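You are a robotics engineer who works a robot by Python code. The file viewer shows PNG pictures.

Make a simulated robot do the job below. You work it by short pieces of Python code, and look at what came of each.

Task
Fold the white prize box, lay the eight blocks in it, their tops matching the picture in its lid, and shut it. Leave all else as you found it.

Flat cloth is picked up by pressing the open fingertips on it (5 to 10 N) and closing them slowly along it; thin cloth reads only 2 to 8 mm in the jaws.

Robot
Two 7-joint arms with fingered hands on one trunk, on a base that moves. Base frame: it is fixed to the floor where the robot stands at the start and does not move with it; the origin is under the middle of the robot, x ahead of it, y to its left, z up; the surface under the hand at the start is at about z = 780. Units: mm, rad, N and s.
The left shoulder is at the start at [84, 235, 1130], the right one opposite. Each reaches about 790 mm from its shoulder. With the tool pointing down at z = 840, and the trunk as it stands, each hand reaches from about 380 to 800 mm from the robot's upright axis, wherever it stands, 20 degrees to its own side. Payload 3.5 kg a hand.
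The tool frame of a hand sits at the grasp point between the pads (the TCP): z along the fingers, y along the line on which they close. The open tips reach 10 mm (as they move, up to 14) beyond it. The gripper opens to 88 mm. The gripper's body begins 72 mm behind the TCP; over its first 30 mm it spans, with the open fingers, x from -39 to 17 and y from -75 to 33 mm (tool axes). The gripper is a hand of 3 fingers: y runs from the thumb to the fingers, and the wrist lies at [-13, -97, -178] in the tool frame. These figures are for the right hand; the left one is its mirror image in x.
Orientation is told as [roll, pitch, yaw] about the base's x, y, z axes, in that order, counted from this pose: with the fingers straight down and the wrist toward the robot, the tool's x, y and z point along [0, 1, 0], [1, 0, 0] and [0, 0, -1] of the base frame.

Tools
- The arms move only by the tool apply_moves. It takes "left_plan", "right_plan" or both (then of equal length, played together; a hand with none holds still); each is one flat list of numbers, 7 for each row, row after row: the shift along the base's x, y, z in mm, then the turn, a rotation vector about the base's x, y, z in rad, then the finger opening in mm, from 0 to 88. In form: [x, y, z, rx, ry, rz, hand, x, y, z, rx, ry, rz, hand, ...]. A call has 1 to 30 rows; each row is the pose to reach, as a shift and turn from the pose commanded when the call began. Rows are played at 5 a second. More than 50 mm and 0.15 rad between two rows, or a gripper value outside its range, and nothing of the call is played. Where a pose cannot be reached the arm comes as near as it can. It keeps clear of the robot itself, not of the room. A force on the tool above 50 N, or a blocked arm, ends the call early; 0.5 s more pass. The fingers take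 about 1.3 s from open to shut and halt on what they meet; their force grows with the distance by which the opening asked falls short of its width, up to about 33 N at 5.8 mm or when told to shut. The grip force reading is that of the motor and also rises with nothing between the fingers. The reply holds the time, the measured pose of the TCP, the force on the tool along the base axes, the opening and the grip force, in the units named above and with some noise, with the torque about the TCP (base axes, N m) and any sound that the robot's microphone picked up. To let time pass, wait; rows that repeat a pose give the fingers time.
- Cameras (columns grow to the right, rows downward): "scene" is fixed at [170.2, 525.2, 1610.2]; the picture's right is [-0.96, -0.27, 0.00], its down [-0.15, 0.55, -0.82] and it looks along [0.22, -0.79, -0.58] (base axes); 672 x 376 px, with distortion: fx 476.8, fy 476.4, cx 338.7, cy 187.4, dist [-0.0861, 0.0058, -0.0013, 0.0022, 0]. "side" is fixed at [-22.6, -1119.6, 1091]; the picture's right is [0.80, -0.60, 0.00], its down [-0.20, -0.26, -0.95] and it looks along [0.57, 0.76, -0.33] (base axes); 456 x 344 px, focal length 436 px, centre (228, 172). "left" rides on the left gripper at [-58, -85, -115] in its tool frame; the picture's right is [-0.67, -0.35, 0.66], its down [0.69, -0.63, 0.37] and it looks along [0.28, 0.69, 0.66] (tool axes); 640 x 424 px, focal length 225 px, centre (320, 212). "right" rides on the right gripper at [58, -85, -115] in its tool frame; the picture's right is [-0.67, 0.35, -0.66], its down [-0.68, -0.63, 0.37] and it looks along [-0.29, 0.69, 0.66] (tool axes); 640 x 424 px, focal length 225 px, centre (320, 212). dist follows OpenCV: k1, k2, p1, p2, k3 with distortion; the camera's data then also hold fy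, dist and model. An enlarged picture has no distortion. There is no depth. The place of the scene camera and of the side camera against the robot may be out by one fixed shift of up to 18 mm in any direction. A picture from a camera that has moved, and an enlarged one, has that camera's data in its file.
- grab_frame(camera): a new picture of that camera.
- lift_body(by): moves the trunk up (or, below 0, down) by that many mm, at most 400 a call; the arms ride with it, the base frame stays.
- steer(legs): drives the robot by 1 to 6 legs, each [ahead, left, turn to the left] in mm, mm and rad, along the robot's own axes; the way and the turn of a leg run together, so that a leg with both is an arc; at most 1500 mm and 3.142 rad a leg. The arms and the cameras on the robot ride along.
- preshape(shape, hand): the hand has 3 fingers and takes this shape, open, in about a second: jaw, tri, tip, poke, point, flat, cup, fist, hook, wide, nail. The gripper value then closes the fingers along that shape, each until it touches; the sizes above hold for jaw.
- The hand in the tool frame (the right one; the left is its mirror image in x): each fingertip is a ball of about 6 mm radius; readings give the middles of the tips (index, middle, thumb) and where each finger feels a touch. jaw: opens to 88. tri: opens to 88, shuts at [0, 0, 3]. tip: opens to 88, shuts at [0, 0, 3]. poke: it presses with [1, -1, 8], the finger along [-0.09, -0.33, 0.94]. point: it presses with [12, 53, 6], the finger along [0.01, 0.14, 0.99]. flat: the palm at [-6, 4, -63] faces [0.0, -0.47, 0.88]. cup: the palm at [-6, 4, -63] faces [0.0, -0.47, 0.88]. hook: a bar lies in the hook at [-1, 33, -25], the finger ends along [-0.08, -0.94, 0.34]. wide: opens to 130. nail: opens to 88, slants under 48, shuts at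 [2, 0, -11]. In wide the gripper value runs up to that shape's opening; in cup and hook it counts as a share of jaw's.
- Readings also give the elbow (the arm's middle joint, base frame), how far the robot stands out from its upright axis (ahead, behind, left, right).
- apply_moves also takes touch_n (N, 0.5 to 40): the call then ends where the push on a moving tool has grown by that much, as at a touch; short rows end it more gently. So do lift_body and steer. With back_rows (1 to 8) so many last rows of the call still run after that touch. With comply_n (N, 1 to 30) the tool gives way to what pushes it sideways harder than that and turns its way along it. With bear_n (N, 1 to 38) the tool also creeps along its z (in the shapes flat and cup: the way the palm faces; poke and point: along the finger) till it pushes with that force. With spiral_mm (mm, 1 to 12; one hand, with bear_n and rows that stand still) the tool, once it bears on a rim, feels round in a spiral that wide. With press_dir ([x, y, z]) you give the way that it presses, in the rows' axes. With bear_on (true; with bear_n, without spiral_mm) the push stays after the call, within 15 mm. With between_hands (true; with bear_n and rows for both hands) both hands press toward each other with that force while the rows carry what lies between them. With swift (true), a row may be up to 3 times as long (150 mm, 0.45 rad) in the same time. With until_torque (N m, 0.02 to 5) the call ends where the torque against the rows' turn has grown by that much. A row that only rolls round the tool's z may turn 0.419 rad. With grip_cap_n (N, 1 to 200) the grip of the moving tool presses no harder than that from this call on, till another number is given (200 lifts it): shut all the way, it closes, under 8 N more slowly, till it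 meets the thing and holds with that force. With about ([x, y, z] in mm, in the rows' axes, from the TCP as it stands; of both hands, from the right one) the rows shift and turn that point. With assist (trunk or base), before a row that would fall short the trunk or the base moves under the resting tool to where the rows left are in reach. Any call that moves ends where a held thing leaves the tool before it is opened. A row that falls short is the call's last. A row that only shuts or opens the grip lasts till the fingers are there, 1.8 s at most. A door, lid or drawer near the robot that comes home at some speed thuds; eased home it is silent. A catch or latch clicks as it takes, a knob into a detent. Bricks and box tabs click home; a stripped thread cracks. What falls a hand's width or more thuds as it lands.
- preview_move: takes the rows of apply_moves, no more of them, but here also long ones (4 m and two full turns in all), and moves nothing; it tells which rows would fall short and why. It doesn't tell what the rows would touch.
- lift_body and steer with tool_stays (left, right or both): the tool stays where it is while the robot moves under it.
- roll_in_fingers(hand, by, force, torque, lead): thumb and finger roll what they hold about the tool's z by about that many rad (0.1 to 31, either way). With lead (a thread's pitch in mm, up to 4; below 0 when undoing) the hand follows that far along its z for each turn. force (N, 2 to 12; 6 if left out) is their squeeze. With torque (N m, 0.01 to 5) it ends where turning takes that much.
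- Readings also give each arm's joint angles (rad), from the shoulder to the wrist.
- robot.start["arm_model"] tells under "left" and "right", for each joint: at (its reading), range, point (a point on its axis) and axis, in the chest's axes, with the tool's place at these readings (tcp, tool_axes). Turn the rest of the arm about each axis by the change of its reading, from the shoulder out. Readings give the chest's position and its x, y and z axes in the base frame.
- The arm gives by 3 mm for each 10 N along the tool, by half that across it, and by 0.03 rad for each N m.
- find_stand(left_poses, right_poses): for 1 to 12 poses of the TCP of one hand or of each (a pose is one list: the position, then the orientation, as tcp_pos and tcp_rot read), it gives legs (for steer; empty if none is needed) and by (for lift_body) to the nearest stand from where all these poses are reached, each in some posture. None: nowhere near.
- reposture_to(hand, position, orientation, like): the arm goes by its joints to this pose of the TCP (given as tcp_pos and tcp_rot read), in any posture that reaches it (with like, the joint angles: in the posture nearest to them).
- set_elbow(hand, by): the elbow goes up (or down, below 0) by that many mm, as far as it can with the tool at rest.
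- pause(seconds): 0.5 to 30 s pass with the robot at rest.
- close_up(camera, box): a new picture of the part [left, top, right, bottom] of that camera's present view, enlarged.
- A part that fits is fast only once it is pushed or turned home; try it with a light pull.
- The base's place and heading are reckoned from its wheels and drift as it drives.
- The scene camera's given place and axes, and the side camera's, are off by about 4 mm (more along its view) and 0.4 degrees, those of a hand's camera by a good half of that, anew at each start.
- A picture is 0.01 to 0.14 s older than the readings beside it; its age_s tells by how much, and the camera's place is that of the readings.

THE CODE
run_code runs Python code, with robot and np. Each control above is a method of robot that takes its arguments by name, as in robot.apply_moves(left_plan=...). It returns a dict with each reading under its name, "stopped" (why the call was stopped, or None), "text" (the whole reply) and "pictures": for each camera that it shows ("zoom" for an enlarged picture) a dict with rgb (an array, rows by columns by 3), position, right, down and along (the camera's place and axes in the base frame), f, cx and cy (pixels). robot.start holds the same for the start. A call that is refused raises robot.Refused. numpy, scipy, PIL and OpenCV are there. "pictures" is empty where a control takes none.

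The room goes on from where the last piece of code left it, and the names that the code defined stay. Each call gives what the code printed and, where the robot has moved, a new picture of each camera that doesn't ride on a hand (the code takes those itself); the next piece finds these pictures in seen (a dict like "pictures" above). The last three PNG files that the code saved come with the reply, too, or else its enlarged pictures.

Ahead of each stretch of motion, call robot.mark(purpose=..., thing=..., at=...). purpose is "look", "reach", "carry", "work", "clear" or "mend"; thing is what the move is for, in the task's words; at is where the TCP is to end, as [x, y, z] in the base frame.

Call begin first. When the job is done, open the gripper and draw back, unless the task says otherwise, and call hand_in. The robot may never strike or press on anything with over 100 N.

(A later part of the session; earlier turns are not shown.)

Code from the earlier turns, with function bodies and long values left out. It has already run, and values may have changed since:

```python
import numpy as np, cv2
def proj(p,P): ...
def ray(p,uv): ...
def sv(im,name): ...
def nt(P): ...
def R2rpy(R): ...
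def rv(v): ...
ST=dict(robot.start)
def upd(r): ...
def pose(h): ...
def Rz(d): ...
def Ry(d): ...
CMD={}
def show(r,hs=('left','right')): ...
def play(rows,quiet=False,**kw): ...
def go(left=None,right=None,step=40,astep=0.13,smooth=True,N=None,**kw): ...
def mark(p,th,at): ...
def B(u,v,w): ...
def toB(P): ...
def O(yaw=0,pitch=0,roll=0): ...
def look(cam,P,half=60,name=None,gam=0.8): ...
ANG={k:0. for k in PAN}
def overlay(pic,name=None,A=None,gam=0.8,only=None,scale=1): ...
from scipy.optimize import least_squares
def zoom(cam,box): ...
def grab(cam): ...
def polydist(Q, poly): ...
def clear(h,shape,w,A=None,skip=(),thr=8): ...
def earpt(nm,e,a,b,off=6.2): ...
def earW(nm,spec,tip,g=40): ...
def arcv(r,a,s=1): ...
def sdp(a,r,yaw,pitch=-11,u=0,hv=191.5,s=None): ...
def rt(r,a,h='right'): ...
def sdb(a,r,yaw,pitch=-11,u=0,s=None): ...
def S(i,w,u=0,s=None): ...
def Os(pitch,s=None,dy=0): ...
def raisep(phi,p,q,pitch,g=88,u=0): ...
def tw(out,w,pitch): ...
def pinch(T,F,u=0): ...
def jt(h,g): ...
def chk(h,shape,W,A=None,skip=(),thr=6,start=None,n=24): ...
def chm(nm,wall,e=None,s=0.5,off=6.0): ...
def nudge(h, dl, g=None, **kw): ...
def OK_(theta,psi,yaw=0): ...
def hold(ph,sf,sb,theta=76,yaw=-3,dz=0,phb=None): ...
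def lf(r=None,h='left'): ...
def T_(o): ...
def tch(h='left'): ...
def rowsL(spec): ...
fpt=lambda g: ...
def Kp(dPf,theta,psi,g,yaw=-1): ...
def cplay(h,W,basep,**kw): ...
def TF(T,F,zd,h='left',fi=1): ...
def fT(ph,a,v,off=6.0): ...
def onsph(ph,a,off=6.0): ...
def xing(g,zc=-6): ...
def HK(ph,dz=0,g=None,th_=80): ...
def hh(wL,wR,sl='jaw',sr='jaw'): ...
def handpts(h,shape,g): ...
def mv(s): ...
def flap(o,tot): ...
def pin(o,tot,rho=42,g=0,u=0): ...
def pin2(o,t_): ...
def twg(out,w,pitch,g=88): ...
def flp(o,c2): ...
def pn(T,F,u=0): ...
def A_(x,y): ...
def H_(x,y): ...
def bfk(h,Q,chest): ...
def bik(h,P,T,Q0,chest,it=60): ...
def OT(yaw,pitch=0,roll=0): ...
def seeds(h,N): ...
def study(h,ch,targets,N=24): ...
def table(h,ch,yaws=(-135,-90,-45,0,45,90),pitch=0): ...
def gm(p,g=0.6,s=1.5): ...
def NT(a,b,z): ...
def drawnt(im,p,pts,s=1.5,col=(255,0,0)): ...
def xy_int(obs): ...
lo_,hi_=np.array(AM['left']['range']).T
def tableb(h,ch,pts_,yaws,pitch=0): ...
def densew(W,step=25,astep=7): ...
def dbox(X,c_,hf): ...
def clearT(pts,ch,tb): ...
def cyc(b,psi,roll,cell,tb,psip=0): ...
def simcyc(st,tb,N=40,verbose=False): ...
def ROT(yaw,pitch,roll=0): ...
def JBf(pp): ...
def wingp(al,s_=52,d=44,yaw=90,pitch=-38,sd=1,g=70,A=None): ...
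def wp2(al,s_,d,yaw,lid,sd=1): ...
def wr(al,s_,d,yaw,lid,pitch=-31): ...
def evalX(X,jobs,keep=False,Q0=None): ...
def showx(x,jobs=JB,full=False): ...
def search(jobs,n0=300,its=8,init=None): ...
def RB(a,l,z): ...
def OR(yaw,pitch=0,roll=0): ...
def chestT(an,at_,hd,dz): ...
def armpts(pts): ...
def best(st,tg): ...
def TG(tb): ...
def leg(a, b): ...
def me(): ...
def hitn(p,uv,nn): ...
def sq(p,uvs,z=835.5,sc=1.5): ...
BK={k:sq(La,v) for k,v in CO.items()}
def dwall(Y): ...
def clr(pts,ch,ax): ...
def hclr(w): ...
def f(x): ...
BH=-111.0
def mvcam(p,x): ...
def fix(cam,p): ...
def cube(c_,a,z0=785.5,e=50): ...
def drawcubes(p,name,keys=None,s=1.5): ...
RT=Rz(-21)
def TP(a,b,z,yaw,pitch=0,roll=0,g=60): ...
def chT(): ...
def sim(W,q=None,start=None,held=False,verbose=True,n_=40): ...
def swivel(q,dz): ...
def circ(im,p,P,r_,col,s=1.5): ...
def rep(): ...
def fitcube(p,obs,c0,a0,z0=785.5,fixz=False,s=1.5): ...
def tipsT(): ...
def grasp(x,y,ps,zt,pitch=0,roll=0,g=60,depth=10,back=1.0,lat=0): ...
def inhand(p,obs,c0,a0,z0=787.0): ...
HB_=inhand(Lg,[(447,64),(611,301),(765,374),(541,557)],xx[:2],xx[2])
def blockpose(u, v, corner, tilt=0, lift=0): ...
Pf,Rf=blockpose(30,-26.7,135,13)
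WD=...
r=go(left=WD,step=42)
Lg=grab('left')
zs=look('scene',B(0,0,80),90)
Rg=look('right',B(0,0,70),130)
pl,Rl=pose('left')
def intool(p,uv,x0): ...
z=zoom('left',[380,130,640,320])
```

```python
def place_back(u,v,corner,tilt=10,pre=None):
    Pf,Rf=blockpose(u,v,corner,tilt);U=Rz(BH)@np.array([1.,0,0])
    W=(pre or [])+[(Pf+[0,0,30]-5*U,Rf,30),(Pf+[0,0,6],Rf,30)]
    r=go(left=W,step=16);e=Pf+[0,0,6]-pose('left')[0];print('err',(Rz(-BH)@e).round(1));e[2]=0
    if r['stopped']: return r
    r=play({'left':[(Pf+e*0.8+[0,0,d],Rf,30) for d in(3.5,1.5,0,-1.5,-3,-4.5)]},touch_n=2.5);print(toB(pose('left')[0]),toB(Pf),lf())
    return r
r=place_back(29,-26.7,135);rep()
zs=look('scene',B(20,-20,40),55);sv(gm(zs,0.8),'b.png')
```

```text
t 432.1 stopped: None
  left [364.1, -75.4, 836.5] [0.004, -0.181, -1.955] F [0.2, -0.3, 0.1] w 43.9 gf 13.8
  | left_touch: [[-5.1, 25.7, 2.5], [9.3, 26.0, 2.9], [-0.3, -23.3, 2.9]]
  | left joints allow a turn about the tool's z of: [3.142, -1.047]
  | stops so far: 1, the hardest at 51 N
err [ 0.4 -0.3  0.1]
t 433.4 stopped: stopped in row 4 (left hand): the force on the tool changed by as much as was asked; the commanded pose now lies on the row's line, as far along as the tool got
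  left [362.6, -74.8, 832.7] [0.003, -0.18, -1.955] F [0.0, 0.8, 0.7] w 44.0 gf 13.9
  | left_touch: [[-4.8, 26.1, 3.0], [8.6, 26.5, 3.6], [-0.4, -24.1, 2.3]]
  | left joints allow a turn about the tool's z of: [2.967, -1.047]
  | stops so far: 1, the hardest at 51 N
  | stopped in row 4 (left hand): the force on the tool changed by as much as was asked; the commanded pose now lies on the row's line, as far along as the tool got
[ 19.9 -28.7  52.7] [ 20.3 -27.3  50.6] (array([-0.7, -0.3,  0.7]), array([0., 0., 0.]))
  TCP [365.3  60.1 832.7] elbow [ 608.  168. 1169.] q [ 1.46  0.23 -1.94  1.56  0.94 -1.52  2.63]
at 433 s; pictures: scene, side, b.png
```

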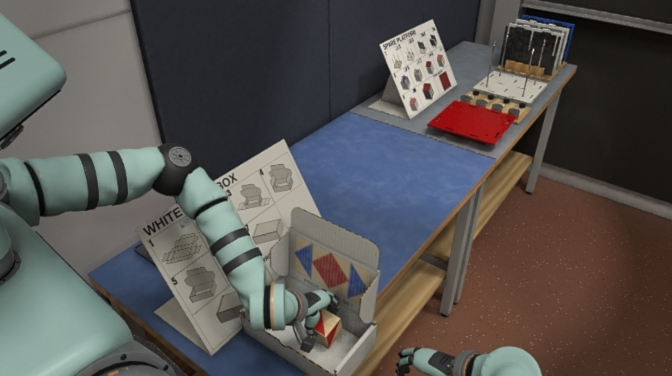

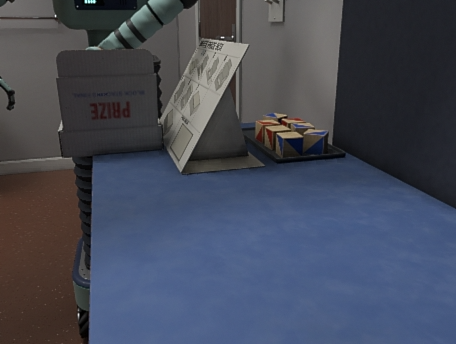

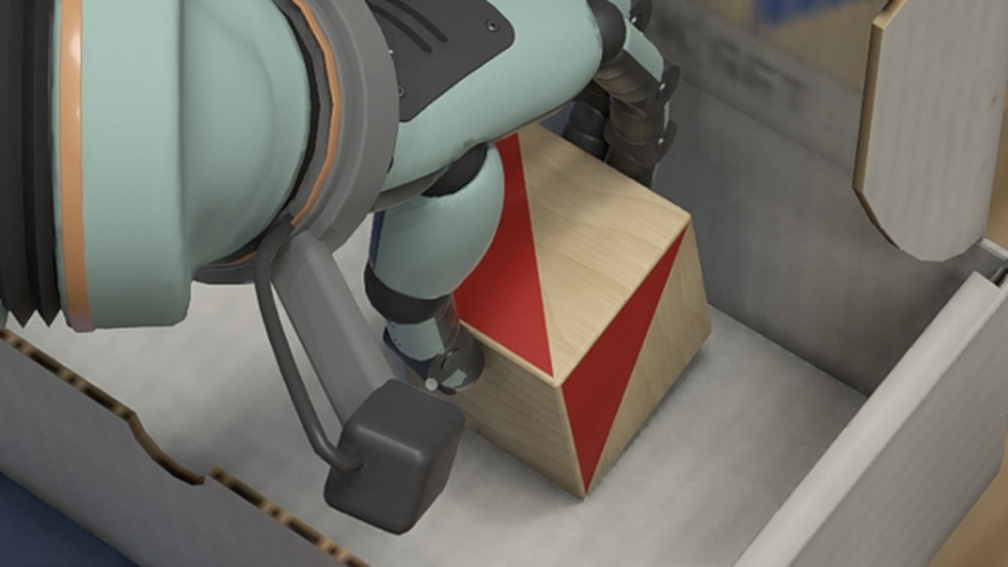

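```python
def release_back(dv=0):
    pl,Rl=pose('left');CMD.pop('left',None);U=Rz(BH)@np.array([1.,0,0]);Vv=Rz(BH)@np.array([0,1.,0])*dv
    r=play({'left':[(pl+Vv+U*0.7,Rl,49),(pl+Vv+U*1.5,Rl,54),(pl+Vv+U*2,Rl,55)]},quiet=True)
    return pl+Vv+U*2,Rl
mark('clear','red block',B(-10,-22,150))
p_,R_=release_back(1.4)
r=go(left=[(p_+Rz(BH)@np.array([0,0,14]),R_,56),(p_+Rz(BH)@np.array([-8,2,45]),R_,58),(B(-12,-20,150),O(0,-7),60)],step=26);rep()
Lg=grab('left');overlay(Lg,'a.png',scale=1.5,only=['base'])
zs=look('scene',B(20,-20,40),55);sv(gm(zs,0.8),'b.png')
BACK=[(B(-18,-5,260),O(3,-4),62),TP(480,40,1092,-76,-2,0,62),TP(650,-10,1100,-50,2,4,64)]
for ps_,pi_,ro in((32,0,0),(32,0,20),(32,0,28),(27,4,20),(27,6,12),(25,8,0),(32,8,20)):
    w=grasp(851,91,ps_,836,pi_,ro,66);print(ps_,pi_,ro,end=' ')
    sim(BACK+[TP(800,40,1075,-15,pi_,ro*.6,66),(w[0]+NT(8,-5,110),RT@OT(ps_*.6,pi_,ro),66),(w[0]+[0,0,35],w[1],66),w])
```

```text
t 436.4 stopped: None
  left [383.0, -48.4, 929.9] [-0.002, -0.123, -1.94] F [0.4, 1.0, 0.2] w 59.8 gf 0.1
  | left joints allow a turn about the tool's z of: [3.491, -0.349]
  | stops so far: 1, the hardest at 51 N
  TCP [374.9  92.1 929.9] elbow [ 631.  155. 1247.] q [ 1.65  0.38 -1.82  1.89  1.22 -1.7   2.7 ]
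32 0 0 arm sign/wall/own, hand sign/wall [-2. 41. 97. 32. 60.] [583 445   0 568 506] err 0.326 mg 0.06 [ 1.64  0.85 -2.51  1.43  2.19 -1.14  2.94] elbow [ 779.  181. 1266.] max n 886.0
32 0 20 arm sign/wall/own, hand sign/wall [58. 67. 97. 41. 56.] [552 460   0 337 522] err 0.000 mg 0.06 [ 1.32  0.93 -2.07  1.04  2.4  -1.75  2.89] elbow [ 817.  204. 1197.] max n 860.0
32 0 28 arm sign/wall/own, hand sign/wall [68. 80. 97. 42. 54.] [552 460   0 337 522] err 0.000 mg 0.20 [ 1.27  0.84 -2.09  0.81  2.58 -1.9   2.74] elbow [ 798.  197. 1174.] max n 847.0
27 4 20 arm sign/wall/own, hand sign/wall [64. 58. 97. 42. 54.] [568 476   0 291 522] err 0.000 mg 0.15 [ 1.32  0.99 -2.04  1.13  2.3  -1.67  2.81] elbow [ 831.  212. 1205.] max n 869.0
27 6 12 arm sign/wall/own, hand sign/wall [60. 43. 97. 42. 54.] [568 476   0 291 522] err 0.025 mg 0.06 [ 1.36  1.07 -2.08  1.31  2.14 -1.5   2.93] elbow [ 846.  221. 1225.] max n 884.0
25 8 0 arm sign/wall/own, hand sign/wall [40. 24. 97. 42. 55.] [599 476   0 291 522] err 0.178 mg 0.06 [ 1.63  0.98 -2.51  1.53  1.99 -1.01  2.94] elbow [ 813.  200. 1275.] max n 903.0
32 8 20 arm sign/wall/own, hand sign/wall [82. 52. 97. 42. 52.] [568 476   0 291 522] err 0.000 mg 0.17 [ 1.31  1.03 -2.02  1.13  2.35 -1.62  2.79] elbow [ 840.  218. 1208.] max n 875.0
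at 436 s; pictures: scene, side, a.png, b.png
```

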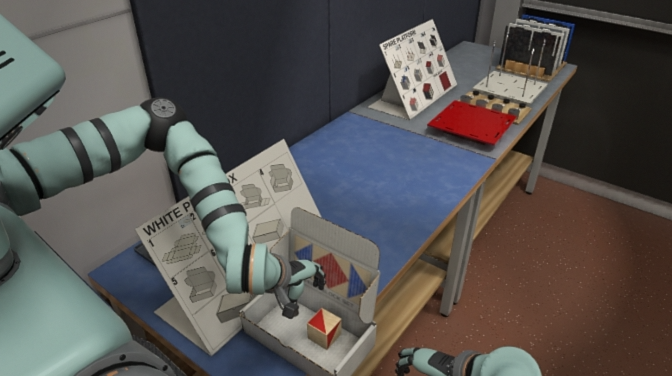

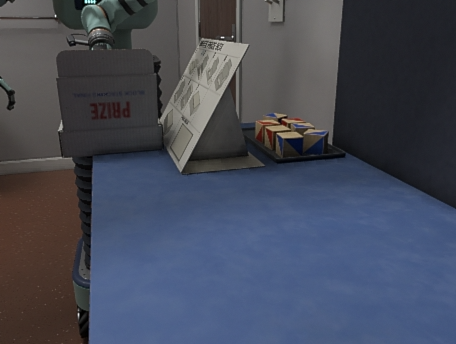

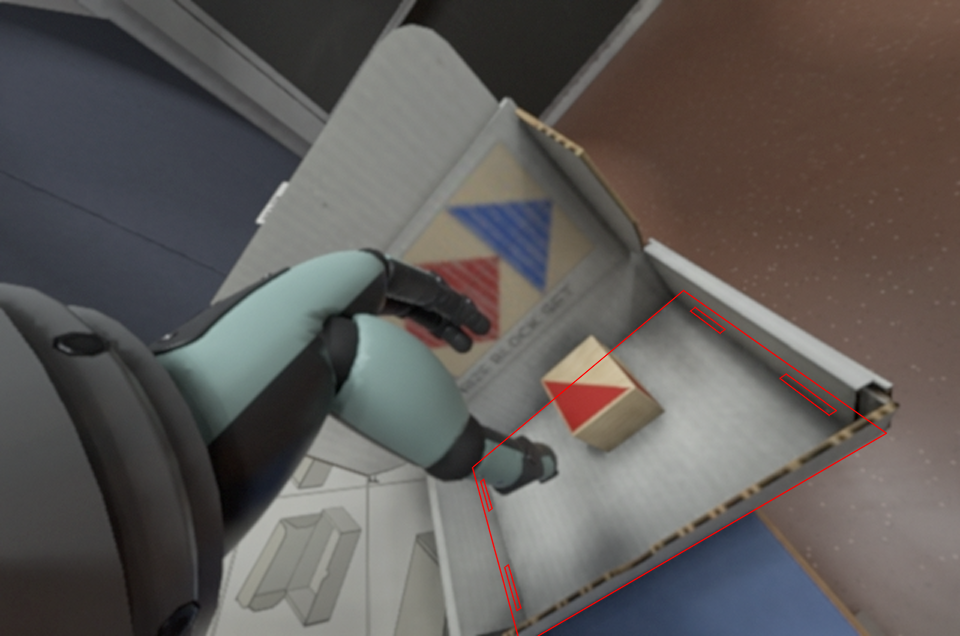

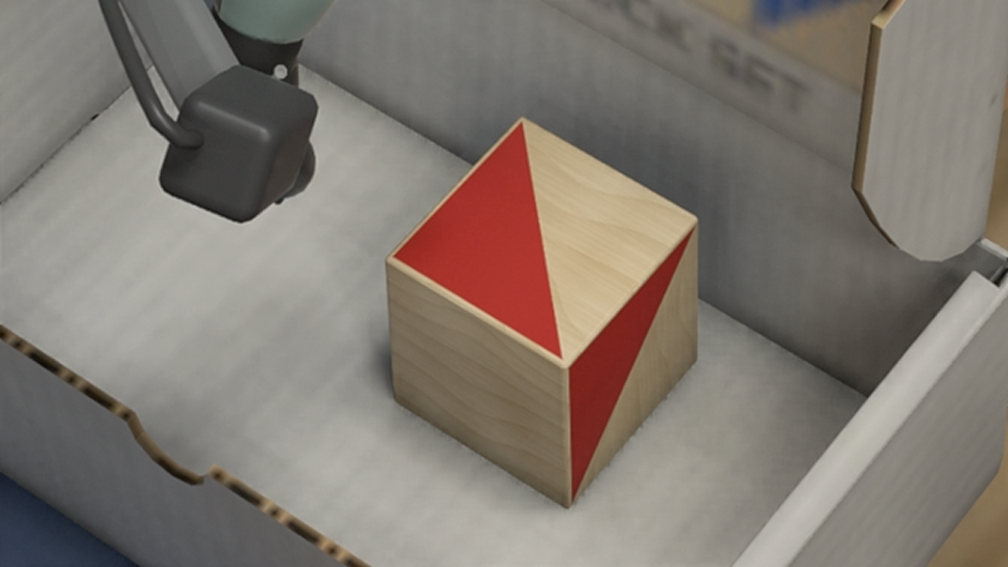

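```python
print(BK, HB_)
p=grab('scene'); sv(gm(p,0.8,2),'s.png')
z=look('scene',NT(830,-20,820),70,'tray.png')
z2=look('scene',B(0,0,60),80,'box.png')
```

```text
{'B1': (array([ 794.2, -132. ]), np.float64(-138.6), np.float64(49.1)), 'R2': (array([796.3, -59.6]), np.float64(-135.5), np.float64(50.5)), 'R3': (array([797.1,  14. ]), np.float64(-134.4), np.float64(50.3)), 'R4': (array([779. ,  87.7]), np.float64(48.4), np.float64(50.2)), 'B5': (array([ 866.4, -128.4]), np.float64(-85.9), np.float64(50.9)), 'B6': (array([868.9, -50.2]), np.float64(-146.1), np.float64(50.5)), 'R7': (array([872.5,  13.6]), np.float64(40.7), np.float64(49.8)), 'B8': (array([851.5,  91.4]), np.float64(166.7), np.float64(49.7))} (array([ 0.72082244,  0.50102364, 19.2614447 ]), array([[ 0.99975445, -0.02179535, -0.00399986],
       [-0.02176284, -0.99973115,  0.00799991],
       [-0.00417315, -0.0079109 , -0.99996   ]]))
at 436 s; pictures: s.png, tray.png, box.png
```

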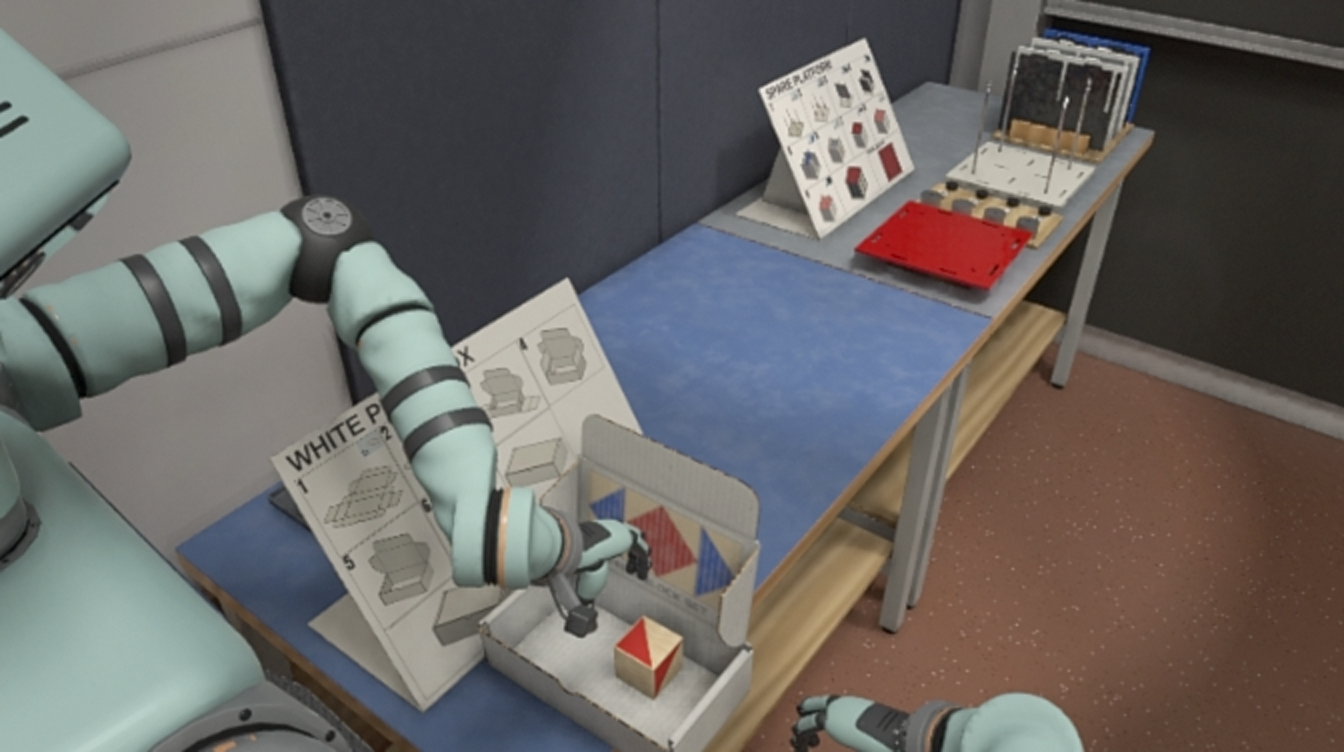

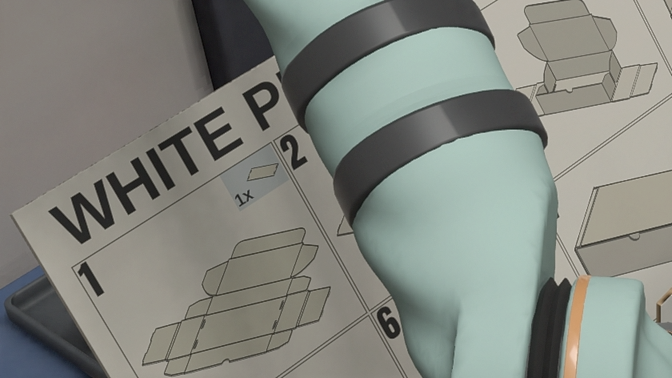

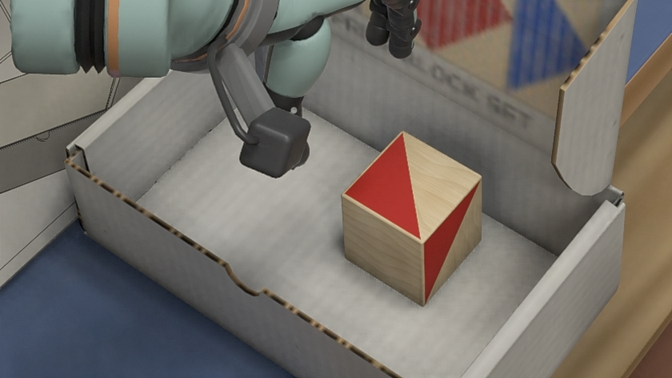

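```python
print(lo_,hi_, me(), nt(pose('left')[0]))
G6=grasp(868.9,-50.2,-11.1,836)
up=lambda w,d,g=None:(w[0]+np.array([0,0,d]),w[1],w[2] if g is None else g)
W=[(B(-18,-5,260),O(0,-7),60),TP(480,40,1092,-76),TP(650,-10,1100,-50),TP(790,-45,1060,-22),up(G6,80),G6]
for k in range(2,len(W)+1): q6=sim(W[:k])[0]
print(chk('left','jaw',W[:2]))
```

```text
[-1.15192 -0.40143 -2.56563  0.03491 -2.86234 -2.86234 -3.00197] [2.96706 2.56563 2.56563 2.51327 2.86234 2.86234 3.00197] (np.float64(426.7), np.float64(522.4), np.float64(-93.19048856957308)) [374.9  92.1 929.9]
arm sign/wall/own, hand sign/wall [143. 187.  97. 168. 451.] [  0 599   0 599 599] err 0.000 mg 0.32 [ 1.88  0.84 -1.63  1.98  1.71 -1.7   2.42] elbow [ 740.  185. 1352.] max n 740.0
arm sign/wall/own, hand sign/wall [143. 101.  97.  43. 263.] [  0 599   0 599 599] err 0.000 mg 0.32 [ 1.85  1.16 -1.73  1.89  1.77 -1.75  2.44] elbow [ 826.  229. 1353.] max n 826.0
arm sign/wall/own, hand sign/wall [140.  79.  97.  35. 113.] [599 599   0 522 599] err 0.000 mg 0.32 [ 1.73  1.22 -1.82  1.57  1.8  -1.74  2.52] elbow [ 848.  236. 1326.] max n 848.0
arm sign/wall/own, hand sign/wall [51. 75. 97. 37. 34.] [599 522   0 399 599] err 0.000 mg 0.32 [ 1.4   1.07 -1.86  1.22  1.61 -1.43  2.49] elbow [ 840.  215. 1239.] max n 852.0
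arm sign/wall/own, hand sign/wall [42. 73. 97. 37. 34.] [568 476   0 353 552] err 0.000 mg 0.32 [ 1.25  0.91 -1.86  0.99  1.54 -1.28  2.45] elbow [ 814.  205. 1182.] max n 854.0
{}
at 436 s; pictures: none, as the robot has not moved
```

```python
Pf,Rf=blockpose(29,80,-135+0,10) if False else (None,None)
HBsave=HB_
# predicted in-hand for B6
Rb=RT@Rz(-146.1-45);cb=NT(868.9,-50.2,811);HB_=(G6[1].T@(cb-G6[0]),G6[1].T@Rb)
Pf,Rf=blockpose(29,80,-135,10);print(toB(Pf))
G6c=(G6[0],G6[1],44)
W2=[up(G6c,70),TP(800,-45,1075,-22,g=44),TP(745,-35,1120,-32,g=44),TP(640,-5,1125,-55,g=44),TP(520,60,1115,-80,-6,g=44),(B(-16,72,250),O(0,-8),44),(B(-4,78,150),O(0,-10),44),(Pf+[0,0,30],Rf,44),(Pf,Rf,44)]
for k in range(2,len(W2)+1): q=sim(W2[:k],q6,G6c,True)[0]
print(chk('left','jaw',W2[5:],start=W2[4]))
print(clear('left','jaw',(Pf,Rf,55)))
```

```text
[20.1 79.  49.6]
arm sign/wall/own, hand sign/wall [ 42.  70. 189.  46.  38.] [ 92 460   0  92   0] err 0.000 mg 0.51 [ 1.75  1.25 -1.81  1.56  1.81 -1.76  2.49] elbow [ 853.  243. 1331.] max n 857.0
arm sign/wall/own, hand sign/wall [ 42.  71. 189.  42.  38.] [ 76 353   0 599   0] err 0.000 mg 0.51 [ 1.86  1.25 -1.77  1.69  1.87 -1.83  2.46] elbow [ 846.  247. 1354.] max n 856.0
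arm sign/wall/own, hand sign/wall [ 42.  71. 183.  31.  38.] [ 46 261 599 506   0] err 0.000 mg 0.51 [ 1.88  1.19 -1.69  1.92  1.8  -1.75  2.35] elbow [ 830.  236. 1361.] max n 856.0
arm sign/wall/own, hand sign/wall [ 42.  71. 167.  31.  38.] [ 46 199 599 383   0] err 0.000 mg 0.31 [ 1.91  1.02 -1.63  2.2   1.62 -1.72  2.43] elbow [ 785.  209. 1366.] max n 856.0
arm sign/wall/own, hand sign/wall [ 42.  71. 159.  31.  38.] [ 30 168 599 322   0] err 0.000 mg 0.25 [ 1.76  0.79 -1.72  2.26  1.33 -1.75  2.61] elbow [ 736.  172. 1313.] max n 856.0
arm sign/wall/own, hand sign/wall [42. 71. 95. 31. 38.] [ 30 153 599 276   0] err 0.000 mg 0.25 [ 1.54  0.68 -1.85  2.12  1.   -1.72  2.67] elbow [ 726.  162. 1236.] max n 856.0
arm sign/wall/own, hand sign/wall [42. 71. 83. 32. 38.] [ 30 138 583 261   0] err 0.000 mg 0.25 [ 1.41  0.59 -1.91  1.89  0.81 -1.56  2.61] elbow [ 716.  165. 1189.] max n 856.0
arm sign/wall/own, hand sign/wall [25. 71. 84. 24. 38.] [599 138 599 599   0] err 0.000 mg 0.25 [ 1.36  0.55 -1.94  1.81  0.74 -1.52  2.62] elbow [ 709.  168. 1168.] max n 856.0
{}
{'back/ix0': 4, 'back/ix1': 4, 'back/md0': 4, 'back/md1': 4, 'lid/ix0': 4, 'lid/ix1': 4, 'lid/ix2': 5, 'lid/md0': 4, 'lid/md1': 4, 'lid/md2': 5}
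at 436 s; pictures: none, as the robot has not moved
```

```python
HB_=HBsave
mark('reach','blue block',G6[0])
r=go(left=W[:-2]+[up(G6,55)],step=42)
print(nt(pose('left')[0]),np.round(ST['left_joint angles'],2),nt(np.array(ST['left_elbow'])) if 'left_elbow' in ST else '')
p=grab('left');drawcubes(p,'l.png',[k for k in BK if k!='R4'])
```

```text
t 441.2 stopped: None
  left [791.7, -358.9, 884.3] [-0.002, 0.0, -0.561] F [0.5, 0.0, 0.1] w 60.1 gf 0.1
  | left joints allow a turn about the tool's z of: [1.222, -0.698]
  | stops so far: 1, the hardest at 51 N
[867.7 -51.3 884.3] [ 1.35  1.04 -1.85  1.18  1.57 -1.39  2.5 ] [ 835.5  216.3 1223.2]
at 441 s; pictures: scene, side, l.png
```

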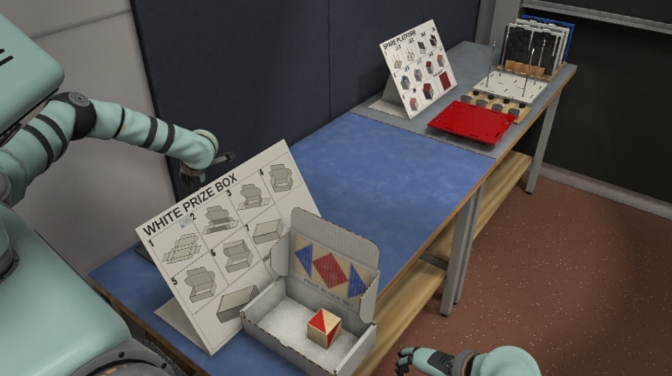

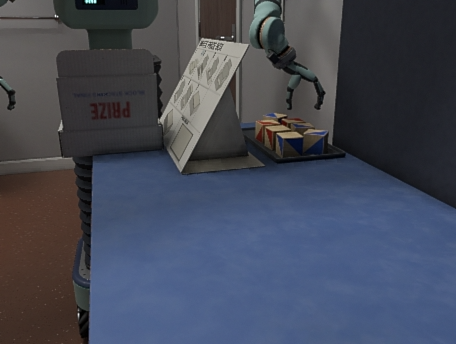

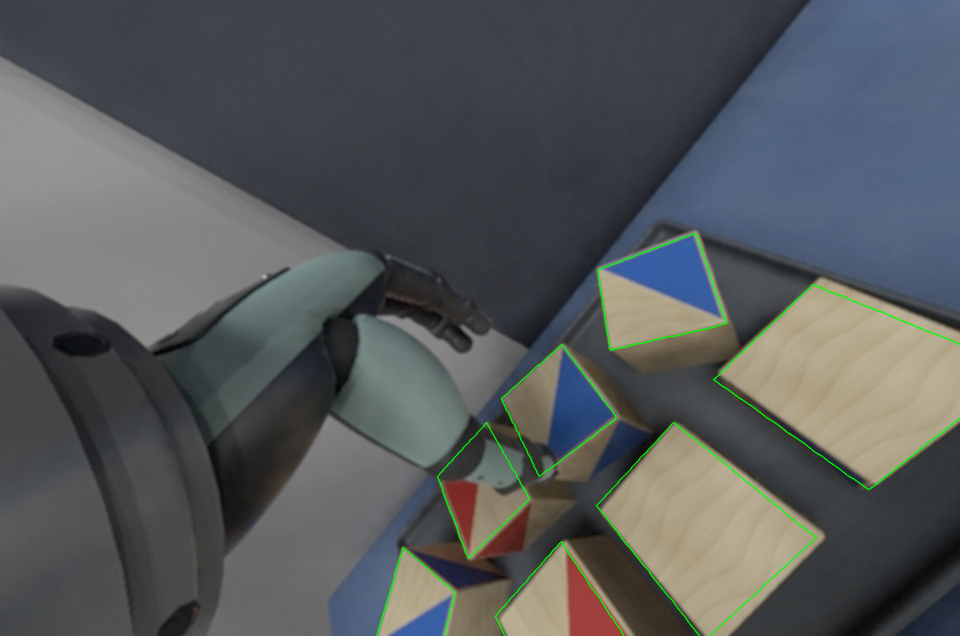

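```python
xx=fitcube(p,[(562,344),(617,418),(503,398)],BK['B6'][0],BK['B6'][1],786,True)
x2=fitcube(p,[(674,422),(826,536),(598,504)],BK['R2'][0],BK['R2'][1],786,True)
x1=fitcube(p,[(819,277),(718,376),(869,486)],BK['B1'][0],BK['B1'][1],786,True)
x5=fitcube(p,[(696,230),(728,321),(611,349),(598,268)],BK['B5'][0],BK['B5'][1],786,True)
zz=zoom('left',[300,200,460,340]);sv(gm(zz,0.7,1.2),'z.png')
```

```text
cube [ 868.8  -50.7 -146.4  786. ] res 0.6
cube [ 795.4  -61.3 -135.1  786. ] res 2.9
cube [ 794.2 -133.8 -139.7  786. ] res 3.0
cube [ 866.7 -129.6  -85.5  786. ] res 1.1
at 441 s; pictures: z.png
```

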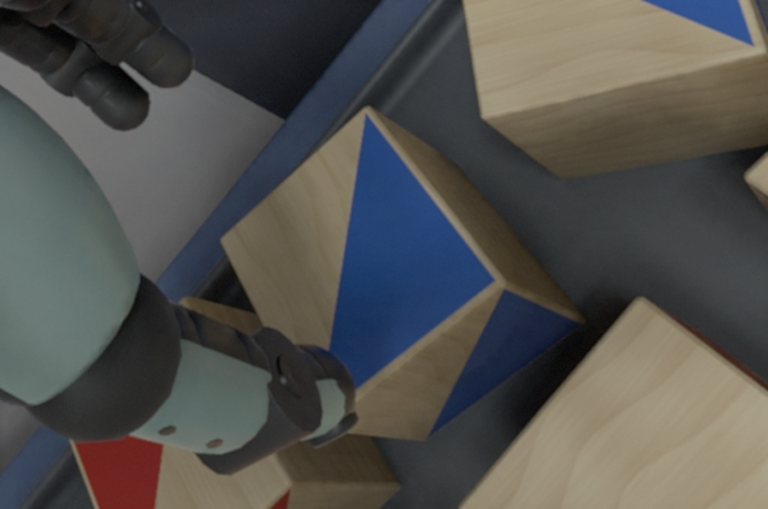

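```python
G6=grasp(868.8,-50.6,-11.4,836)
r=go(left=[G6],step=14,touch_n=4)
if not r['stopped']:
    r=play({'left':[(G6[0],G6[1],30)]},grip_cap_n=14)
print(nt(pose('left')[0]),nt(G6[0]))
p=grab('left');drawcubes(p,'l.png',['B6'])
```

```text
t 443.8 stopped: None
  left [793.1, -359.8, 828.0] [0.0, -0.002, -0.569] F [-0.3, 0.0, 0.1] w 60.1 gf 0.1
  | left joints allow a turn about the tool's z of: [2.094, -0.524]
  | stops so far: 1, the hardest at 51 N
t 445.1 stopped: None
  left [793.2, -359.7, 828.1] [0.0, -0.002, -0.569] F [0.6, 0.7, -0.1] w 44.3 gf 14.5
  | left_mean force: [0.0, 0.04, 0.04]
  | left_touch: [[-4.0, 25.5, 2.4], [9.3, 25.7, 3.7], [0.0, -25.7, 3.1]]
  | right_mean force: [-0.04, 0.06, -0.02]
  | left joints allow a turn about the tool's z of: [2.094, -0.524]
  | stops so far: 1, the hardest at 51 N
[869.4 -51.6 828.1] [867.6 -51.4 829.3]
at 445 s; pictures: scene, side, l.png
```

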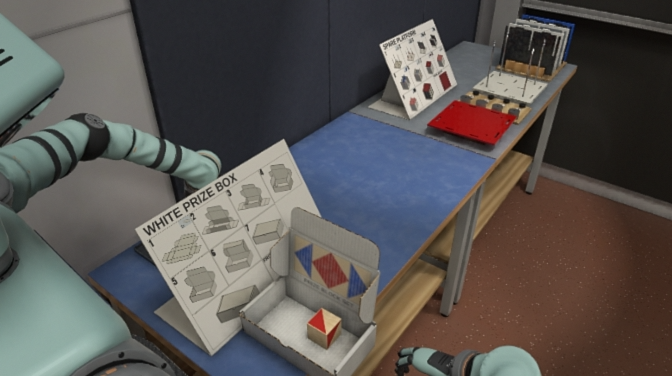

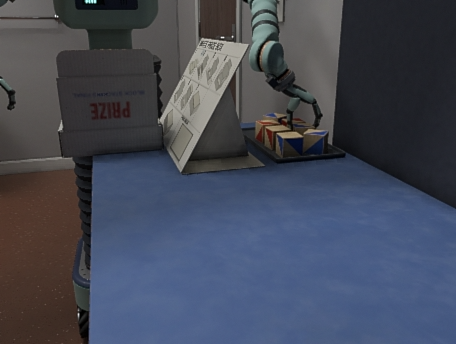

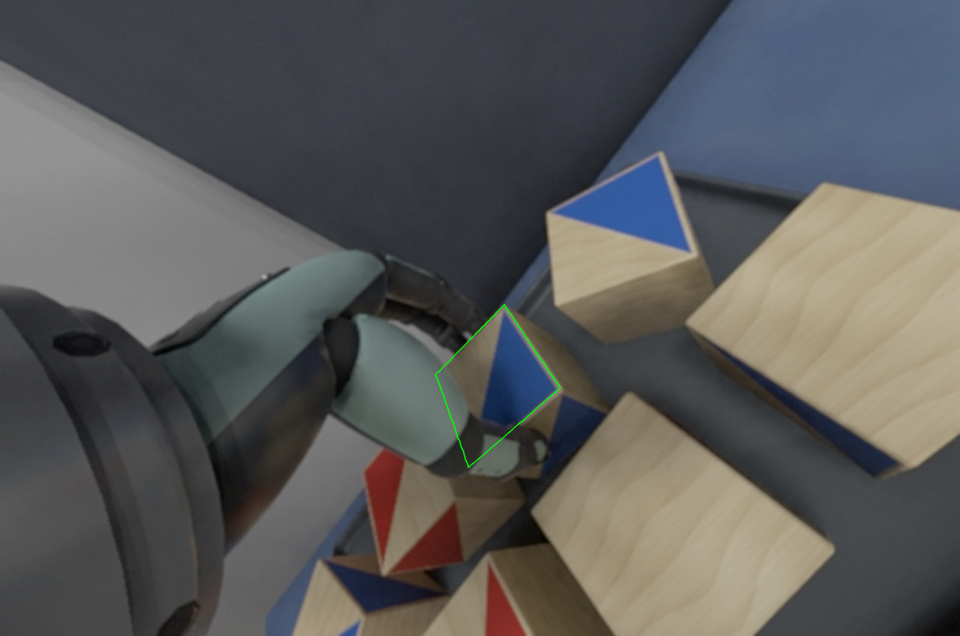

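```python
xx=fitcube(p,[(505,306),(560,388),(607,408)],BK['B6'][0],BK['B6'][1],786,True)
def held(c_,a,z0=786):
    pl,Rl=pose('left');Rb=RT@Rz(a-45);cb=NT(c_[0],c_[1],z0+25)
    return Rl.T@(cb-pl),Rl.T@Rb
# centre the block between the pads along y, square to the pads
HB_=held((xx[0],xx[1]),xx[2]);print(HB_[0].round(1),HB_[1].round(3))
HB_[0][1]=0.2
Pf,Rf=blockpose(29,80,-135,10);print(toB(Pf))
G6c=(G6[0],G6[1],30)
W2=[up(G6c,70),TP(800,-45,1075,-22,g=30),TP(745,-35,1120,-32,g=30),TP(640,-5,1125,-55,g=30),TP(520,60,1115,-80,-6,g=30),(B(-16,72,250),O(0,-8),30),(B(-4,78,150),O(0,-10),30),(B(2,79,115),O(0,-10),30)]
sim(W2,held=True)
mark('carry','blue block',Pf)
r=go(left=W2,step=38)
print(toB(pose('left')[0]),np.round(ST['left_joint angles'],2),nt(np.array(ST['left_elbow'])))
p=grab('left');sv(gm(p,0.7,1.5),'l.png');z2=look('scene',B(0,30,60),80,'box.png')
```

```text
cube [ 870.3  -50.3 -146.6  786. ] res 2.9
[ 1.5  0.6 17.1] [[ 0.    -1.    -0.   ]
 [-1.    -0.     0.002]
 [-0.002 -0.    -1.   ]]
[21.1 78.5 48.6]
arm sign/wall/own, hand sign/wall [42. 68. 80. 32. 42.] [ 30 138 599 261   0] err 0.000 mg 0.25 [ 1.46  0.64 -1.87  2.03  0.9  -1.68  2.66] elbow [ 724.  162. 1208.] max n 859.0
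t 450.8 stopped: None
  left [471.0, -97.6, 895.0] [-0.004, -0.178, -1.937] F [-0.2, -0.2, -0.8] w 43.9 gf 14.1
  | left_touch: [[-4.3, 25.4, 2.4], [9.1, 24.6, 3.8], [-0.1, -25.8, 2.3]]
  | left joints allow a turn about the tool's z of: [4.887, -0.349]
  | stops so far: 1, the hardest at 51 N
[  2.3  80.7 115. ] [ 1.46  0.65 -1.88  2.05  0.89 -1.68  2.66] [ 728.5  165.6 1211. ]
at 451 s; pictures: scene, side, l.png, box.png
```

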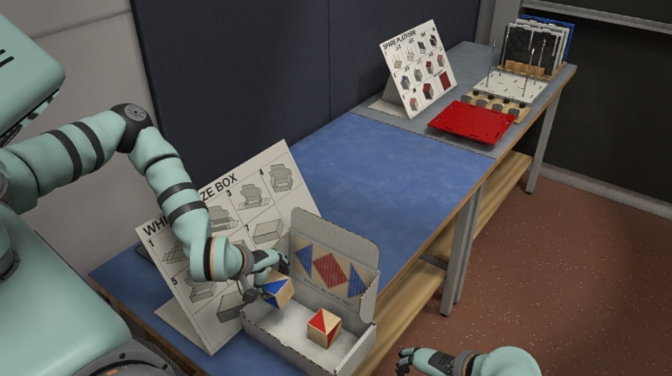

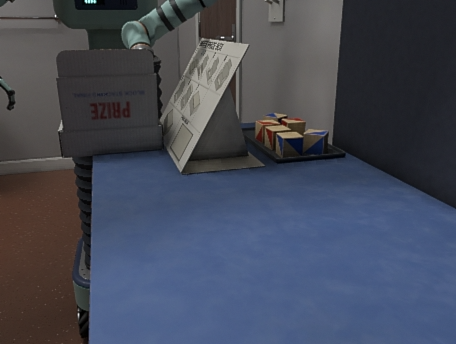

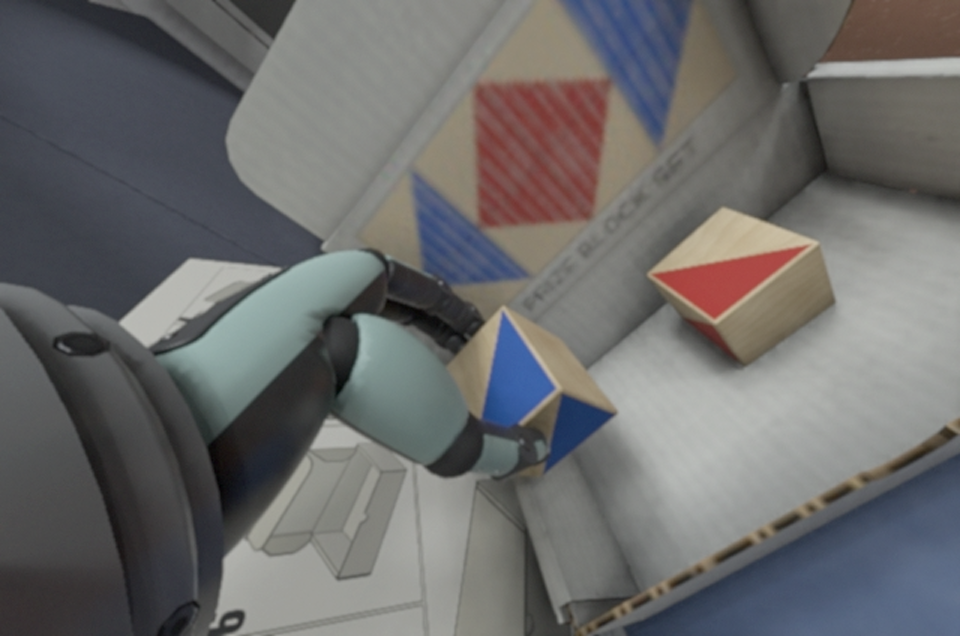

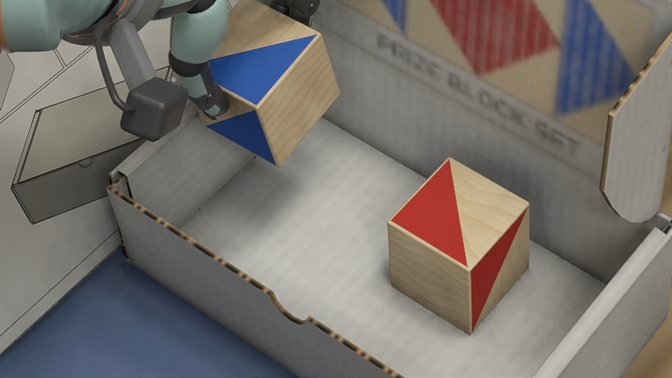

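```python
def fit6(views,c0,R0,e=49.4,w=None,flat=False):
    # views: list of (picture, scale, [px...]); cube centre c0 and axes R0 (base frame) as the first guess
    V=np.array([[x,y,z] for x in(-1,1) for y in(-1,1) for z in(-1,1)])*e/2
    idx=[[np.linalg.norm(proj(p,V@R0.T+c0)-np.array(uv)/s,axis=1).argmin() for uv in obs] for p,s,obs in views]
    def f(x):
        Q=V@(rv(x[3:6])@R0).T+c0+x[:3];o=[]
        for (p,s,obs),ii in zip(views,idx):
            d=np.linalg.norm(Q[ii]-p['position'],axis=1)[:,None]/p['f']
            o+=list(((proj(p,Q[ii])-np.array(obs)/s)*d).ravel())
        return np.r_[o,x[:3]*0.05,(x[2:5]*[10,500,500] if flat else [])]
    r_=least_squares(f,np.zeros(6));c=c0+r_.x[:3];R=rv(r_.x[3:6])@R0
    print('centre',toB(c),'rot(box)',np.degrees(Rz(-BH)@r_.x[3:6]).round(1),'res',np.abs(r_.fun).max().round(1));return c,R
pl,Rl=pose('left');c0=pl+Rl@HB_[0];R0=Rl@HB_[1];print(toB(c0))
oS=[(320,33),(257,106),(277,165),(340,93),(207,128)];oL=[(505,307),(556,391),(617,411)]
fit6([(z2,1,oS)],c0,R0);c,R=fit6([(z2,1,oS),(p,1.5,oL)],c0,R0)
oS4=[(451,157),(529,203),(470,270),(388,222),(471,334),(389,284),(528,268)];oL4=[(723,208),(818,243),(712,323),(648,274),(744,364),(835,300)]
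fit6([(z2,1,oS4)],B(29,-27,29),Rz(BH),flat=True);fit6([(p,1.5,oL4)],B(29,-27,29),Rz(BH),flat=True);fit6([(z2,1,oS4),(p,1.5,oL4)],B(29,-27,29),Rz(BH))
```

```text
[ 5.6 82.1 98.2]
centre [  3.3  82.1 101.3] rot(box) [-3.6  1.2  1.2] res 1.2
centre [  2.8  81.  101.5] rot(box) [-2.5  0.5  1. ] res 3.6
centre [ 25.9 -24.6  29. ] rot(box) [ 0.  0. -0.] res 2.3
centre [ 25.8 -27.7  29. ] rot(box) [-0.  -0.  -0.6] res 1.1
centre [ 23.8 -26.5  32.2] rot(box) [ 0.1  0.  -0.3] res 2.3
at 451 s; pictures: none, as the robot has not moved
```

```python
overlay(p,'l.png',gam=0.7,scale=2);overlay(z2,'box.png',scale=2)
zr=look('right',B(0,0,60),90);overlay(zr,'r.png',scale=1.6);print(ANG)
```

```text
{'base': 0.0, 'front': 84, 'back': 87, 'lid': -6, 'tuck': 0.0, 'feR': 90, 'beR': 90, 'outR': 90, 'ridR': 90, 'inR': 90, 'wingR': 90, 'feL': 90, 'beL': 90, 'outL': 90, 'ridL': 90, 'inL': 90, 'wingL': 86}
at 451 s; pictures: l.png, box.png, r.png
```

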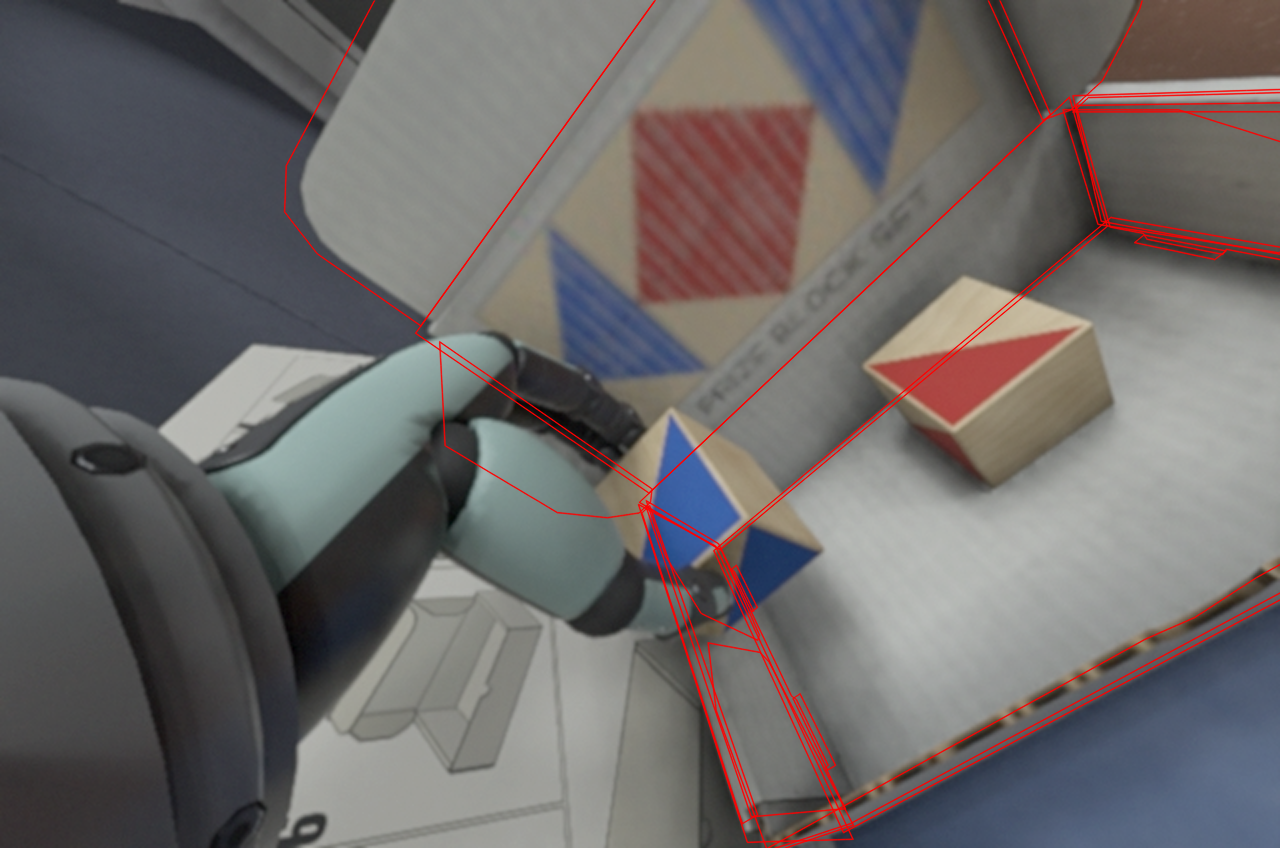

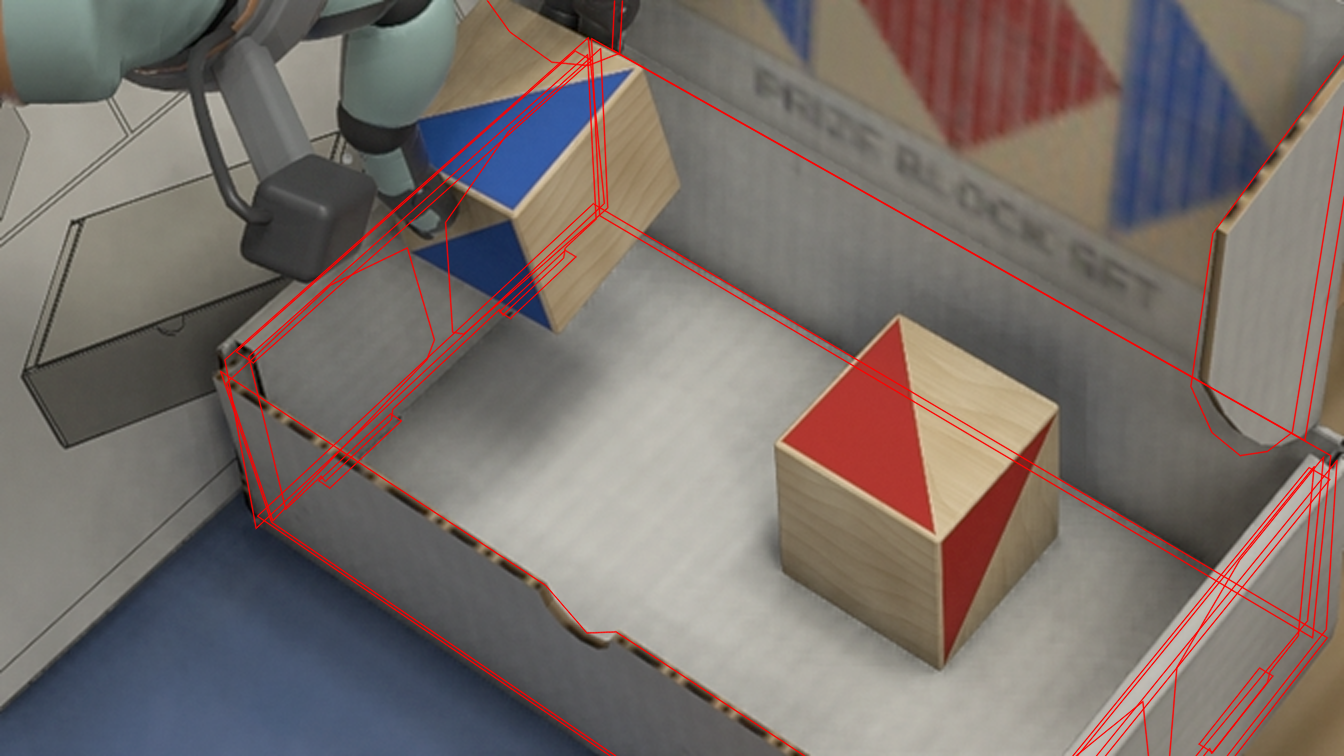

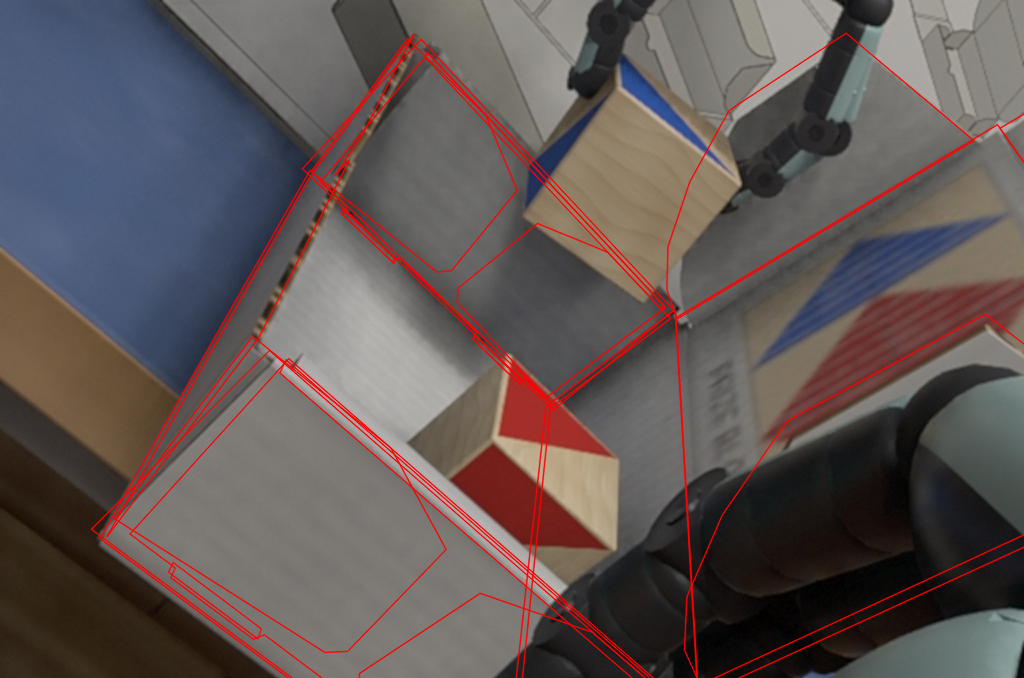

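```python
r=place_back(29,80,-135)
p=grab('left');sv(gm(p,0.7,1.5),'l.png');z2=look('scene',B(0,30,40),70,'box.png')
```

```text
t 453.0 stopped: None
  left [463.0, -114.0, 834.5] [-0.004, -0.178, -1.937] F [0.3, -1.0, -0.6] w 43.9 gf 14.3
  | left_touch: [[-4.7, 24.9, 2.4], [8.8, 24.4, 3.2], [-0.5, -26.4, 2.9]]
  | left joints allow a turn about the tool's z of: [6.109, -1.222]
  | stops so far: 1, the hardest at 51 N
err [ 0.6 -0.6  0.1]
t 454.2 stopped: stopped in row 3 (left hand): the force on the tool changed by as much as was asked; the commanded pose now lies on the row's line, as far along as the tool got
  left [463.3, -114.5, 831.2] [-0.004, -0.178, -1.937] F [0.2, -0.1, -0.7] w 43.9 gf 13.7
  | left_touch: [[-4.4, 23.7, 3.5], [9.1, 23.8, 3.0], [1.2, -25.7, 2.4]]
  | left joints allow a turn about the tool's z of: [6.109, -1.222]
  | stops so far: 1, the hardest at 51 N
  | stopped in row 3 (left hand): the force on the tool changed by as much as was asked; the commanded pose now lies on the row's line, as far along as the tool got
[20.9 79.6 51.2] [21.1 78.5 48.6] (array([ 0. ,  0.2, -0.7]), array([0.01, 0.  , 0.02]))
at 454 s; pictures: scene, side, l.png, box.png
```

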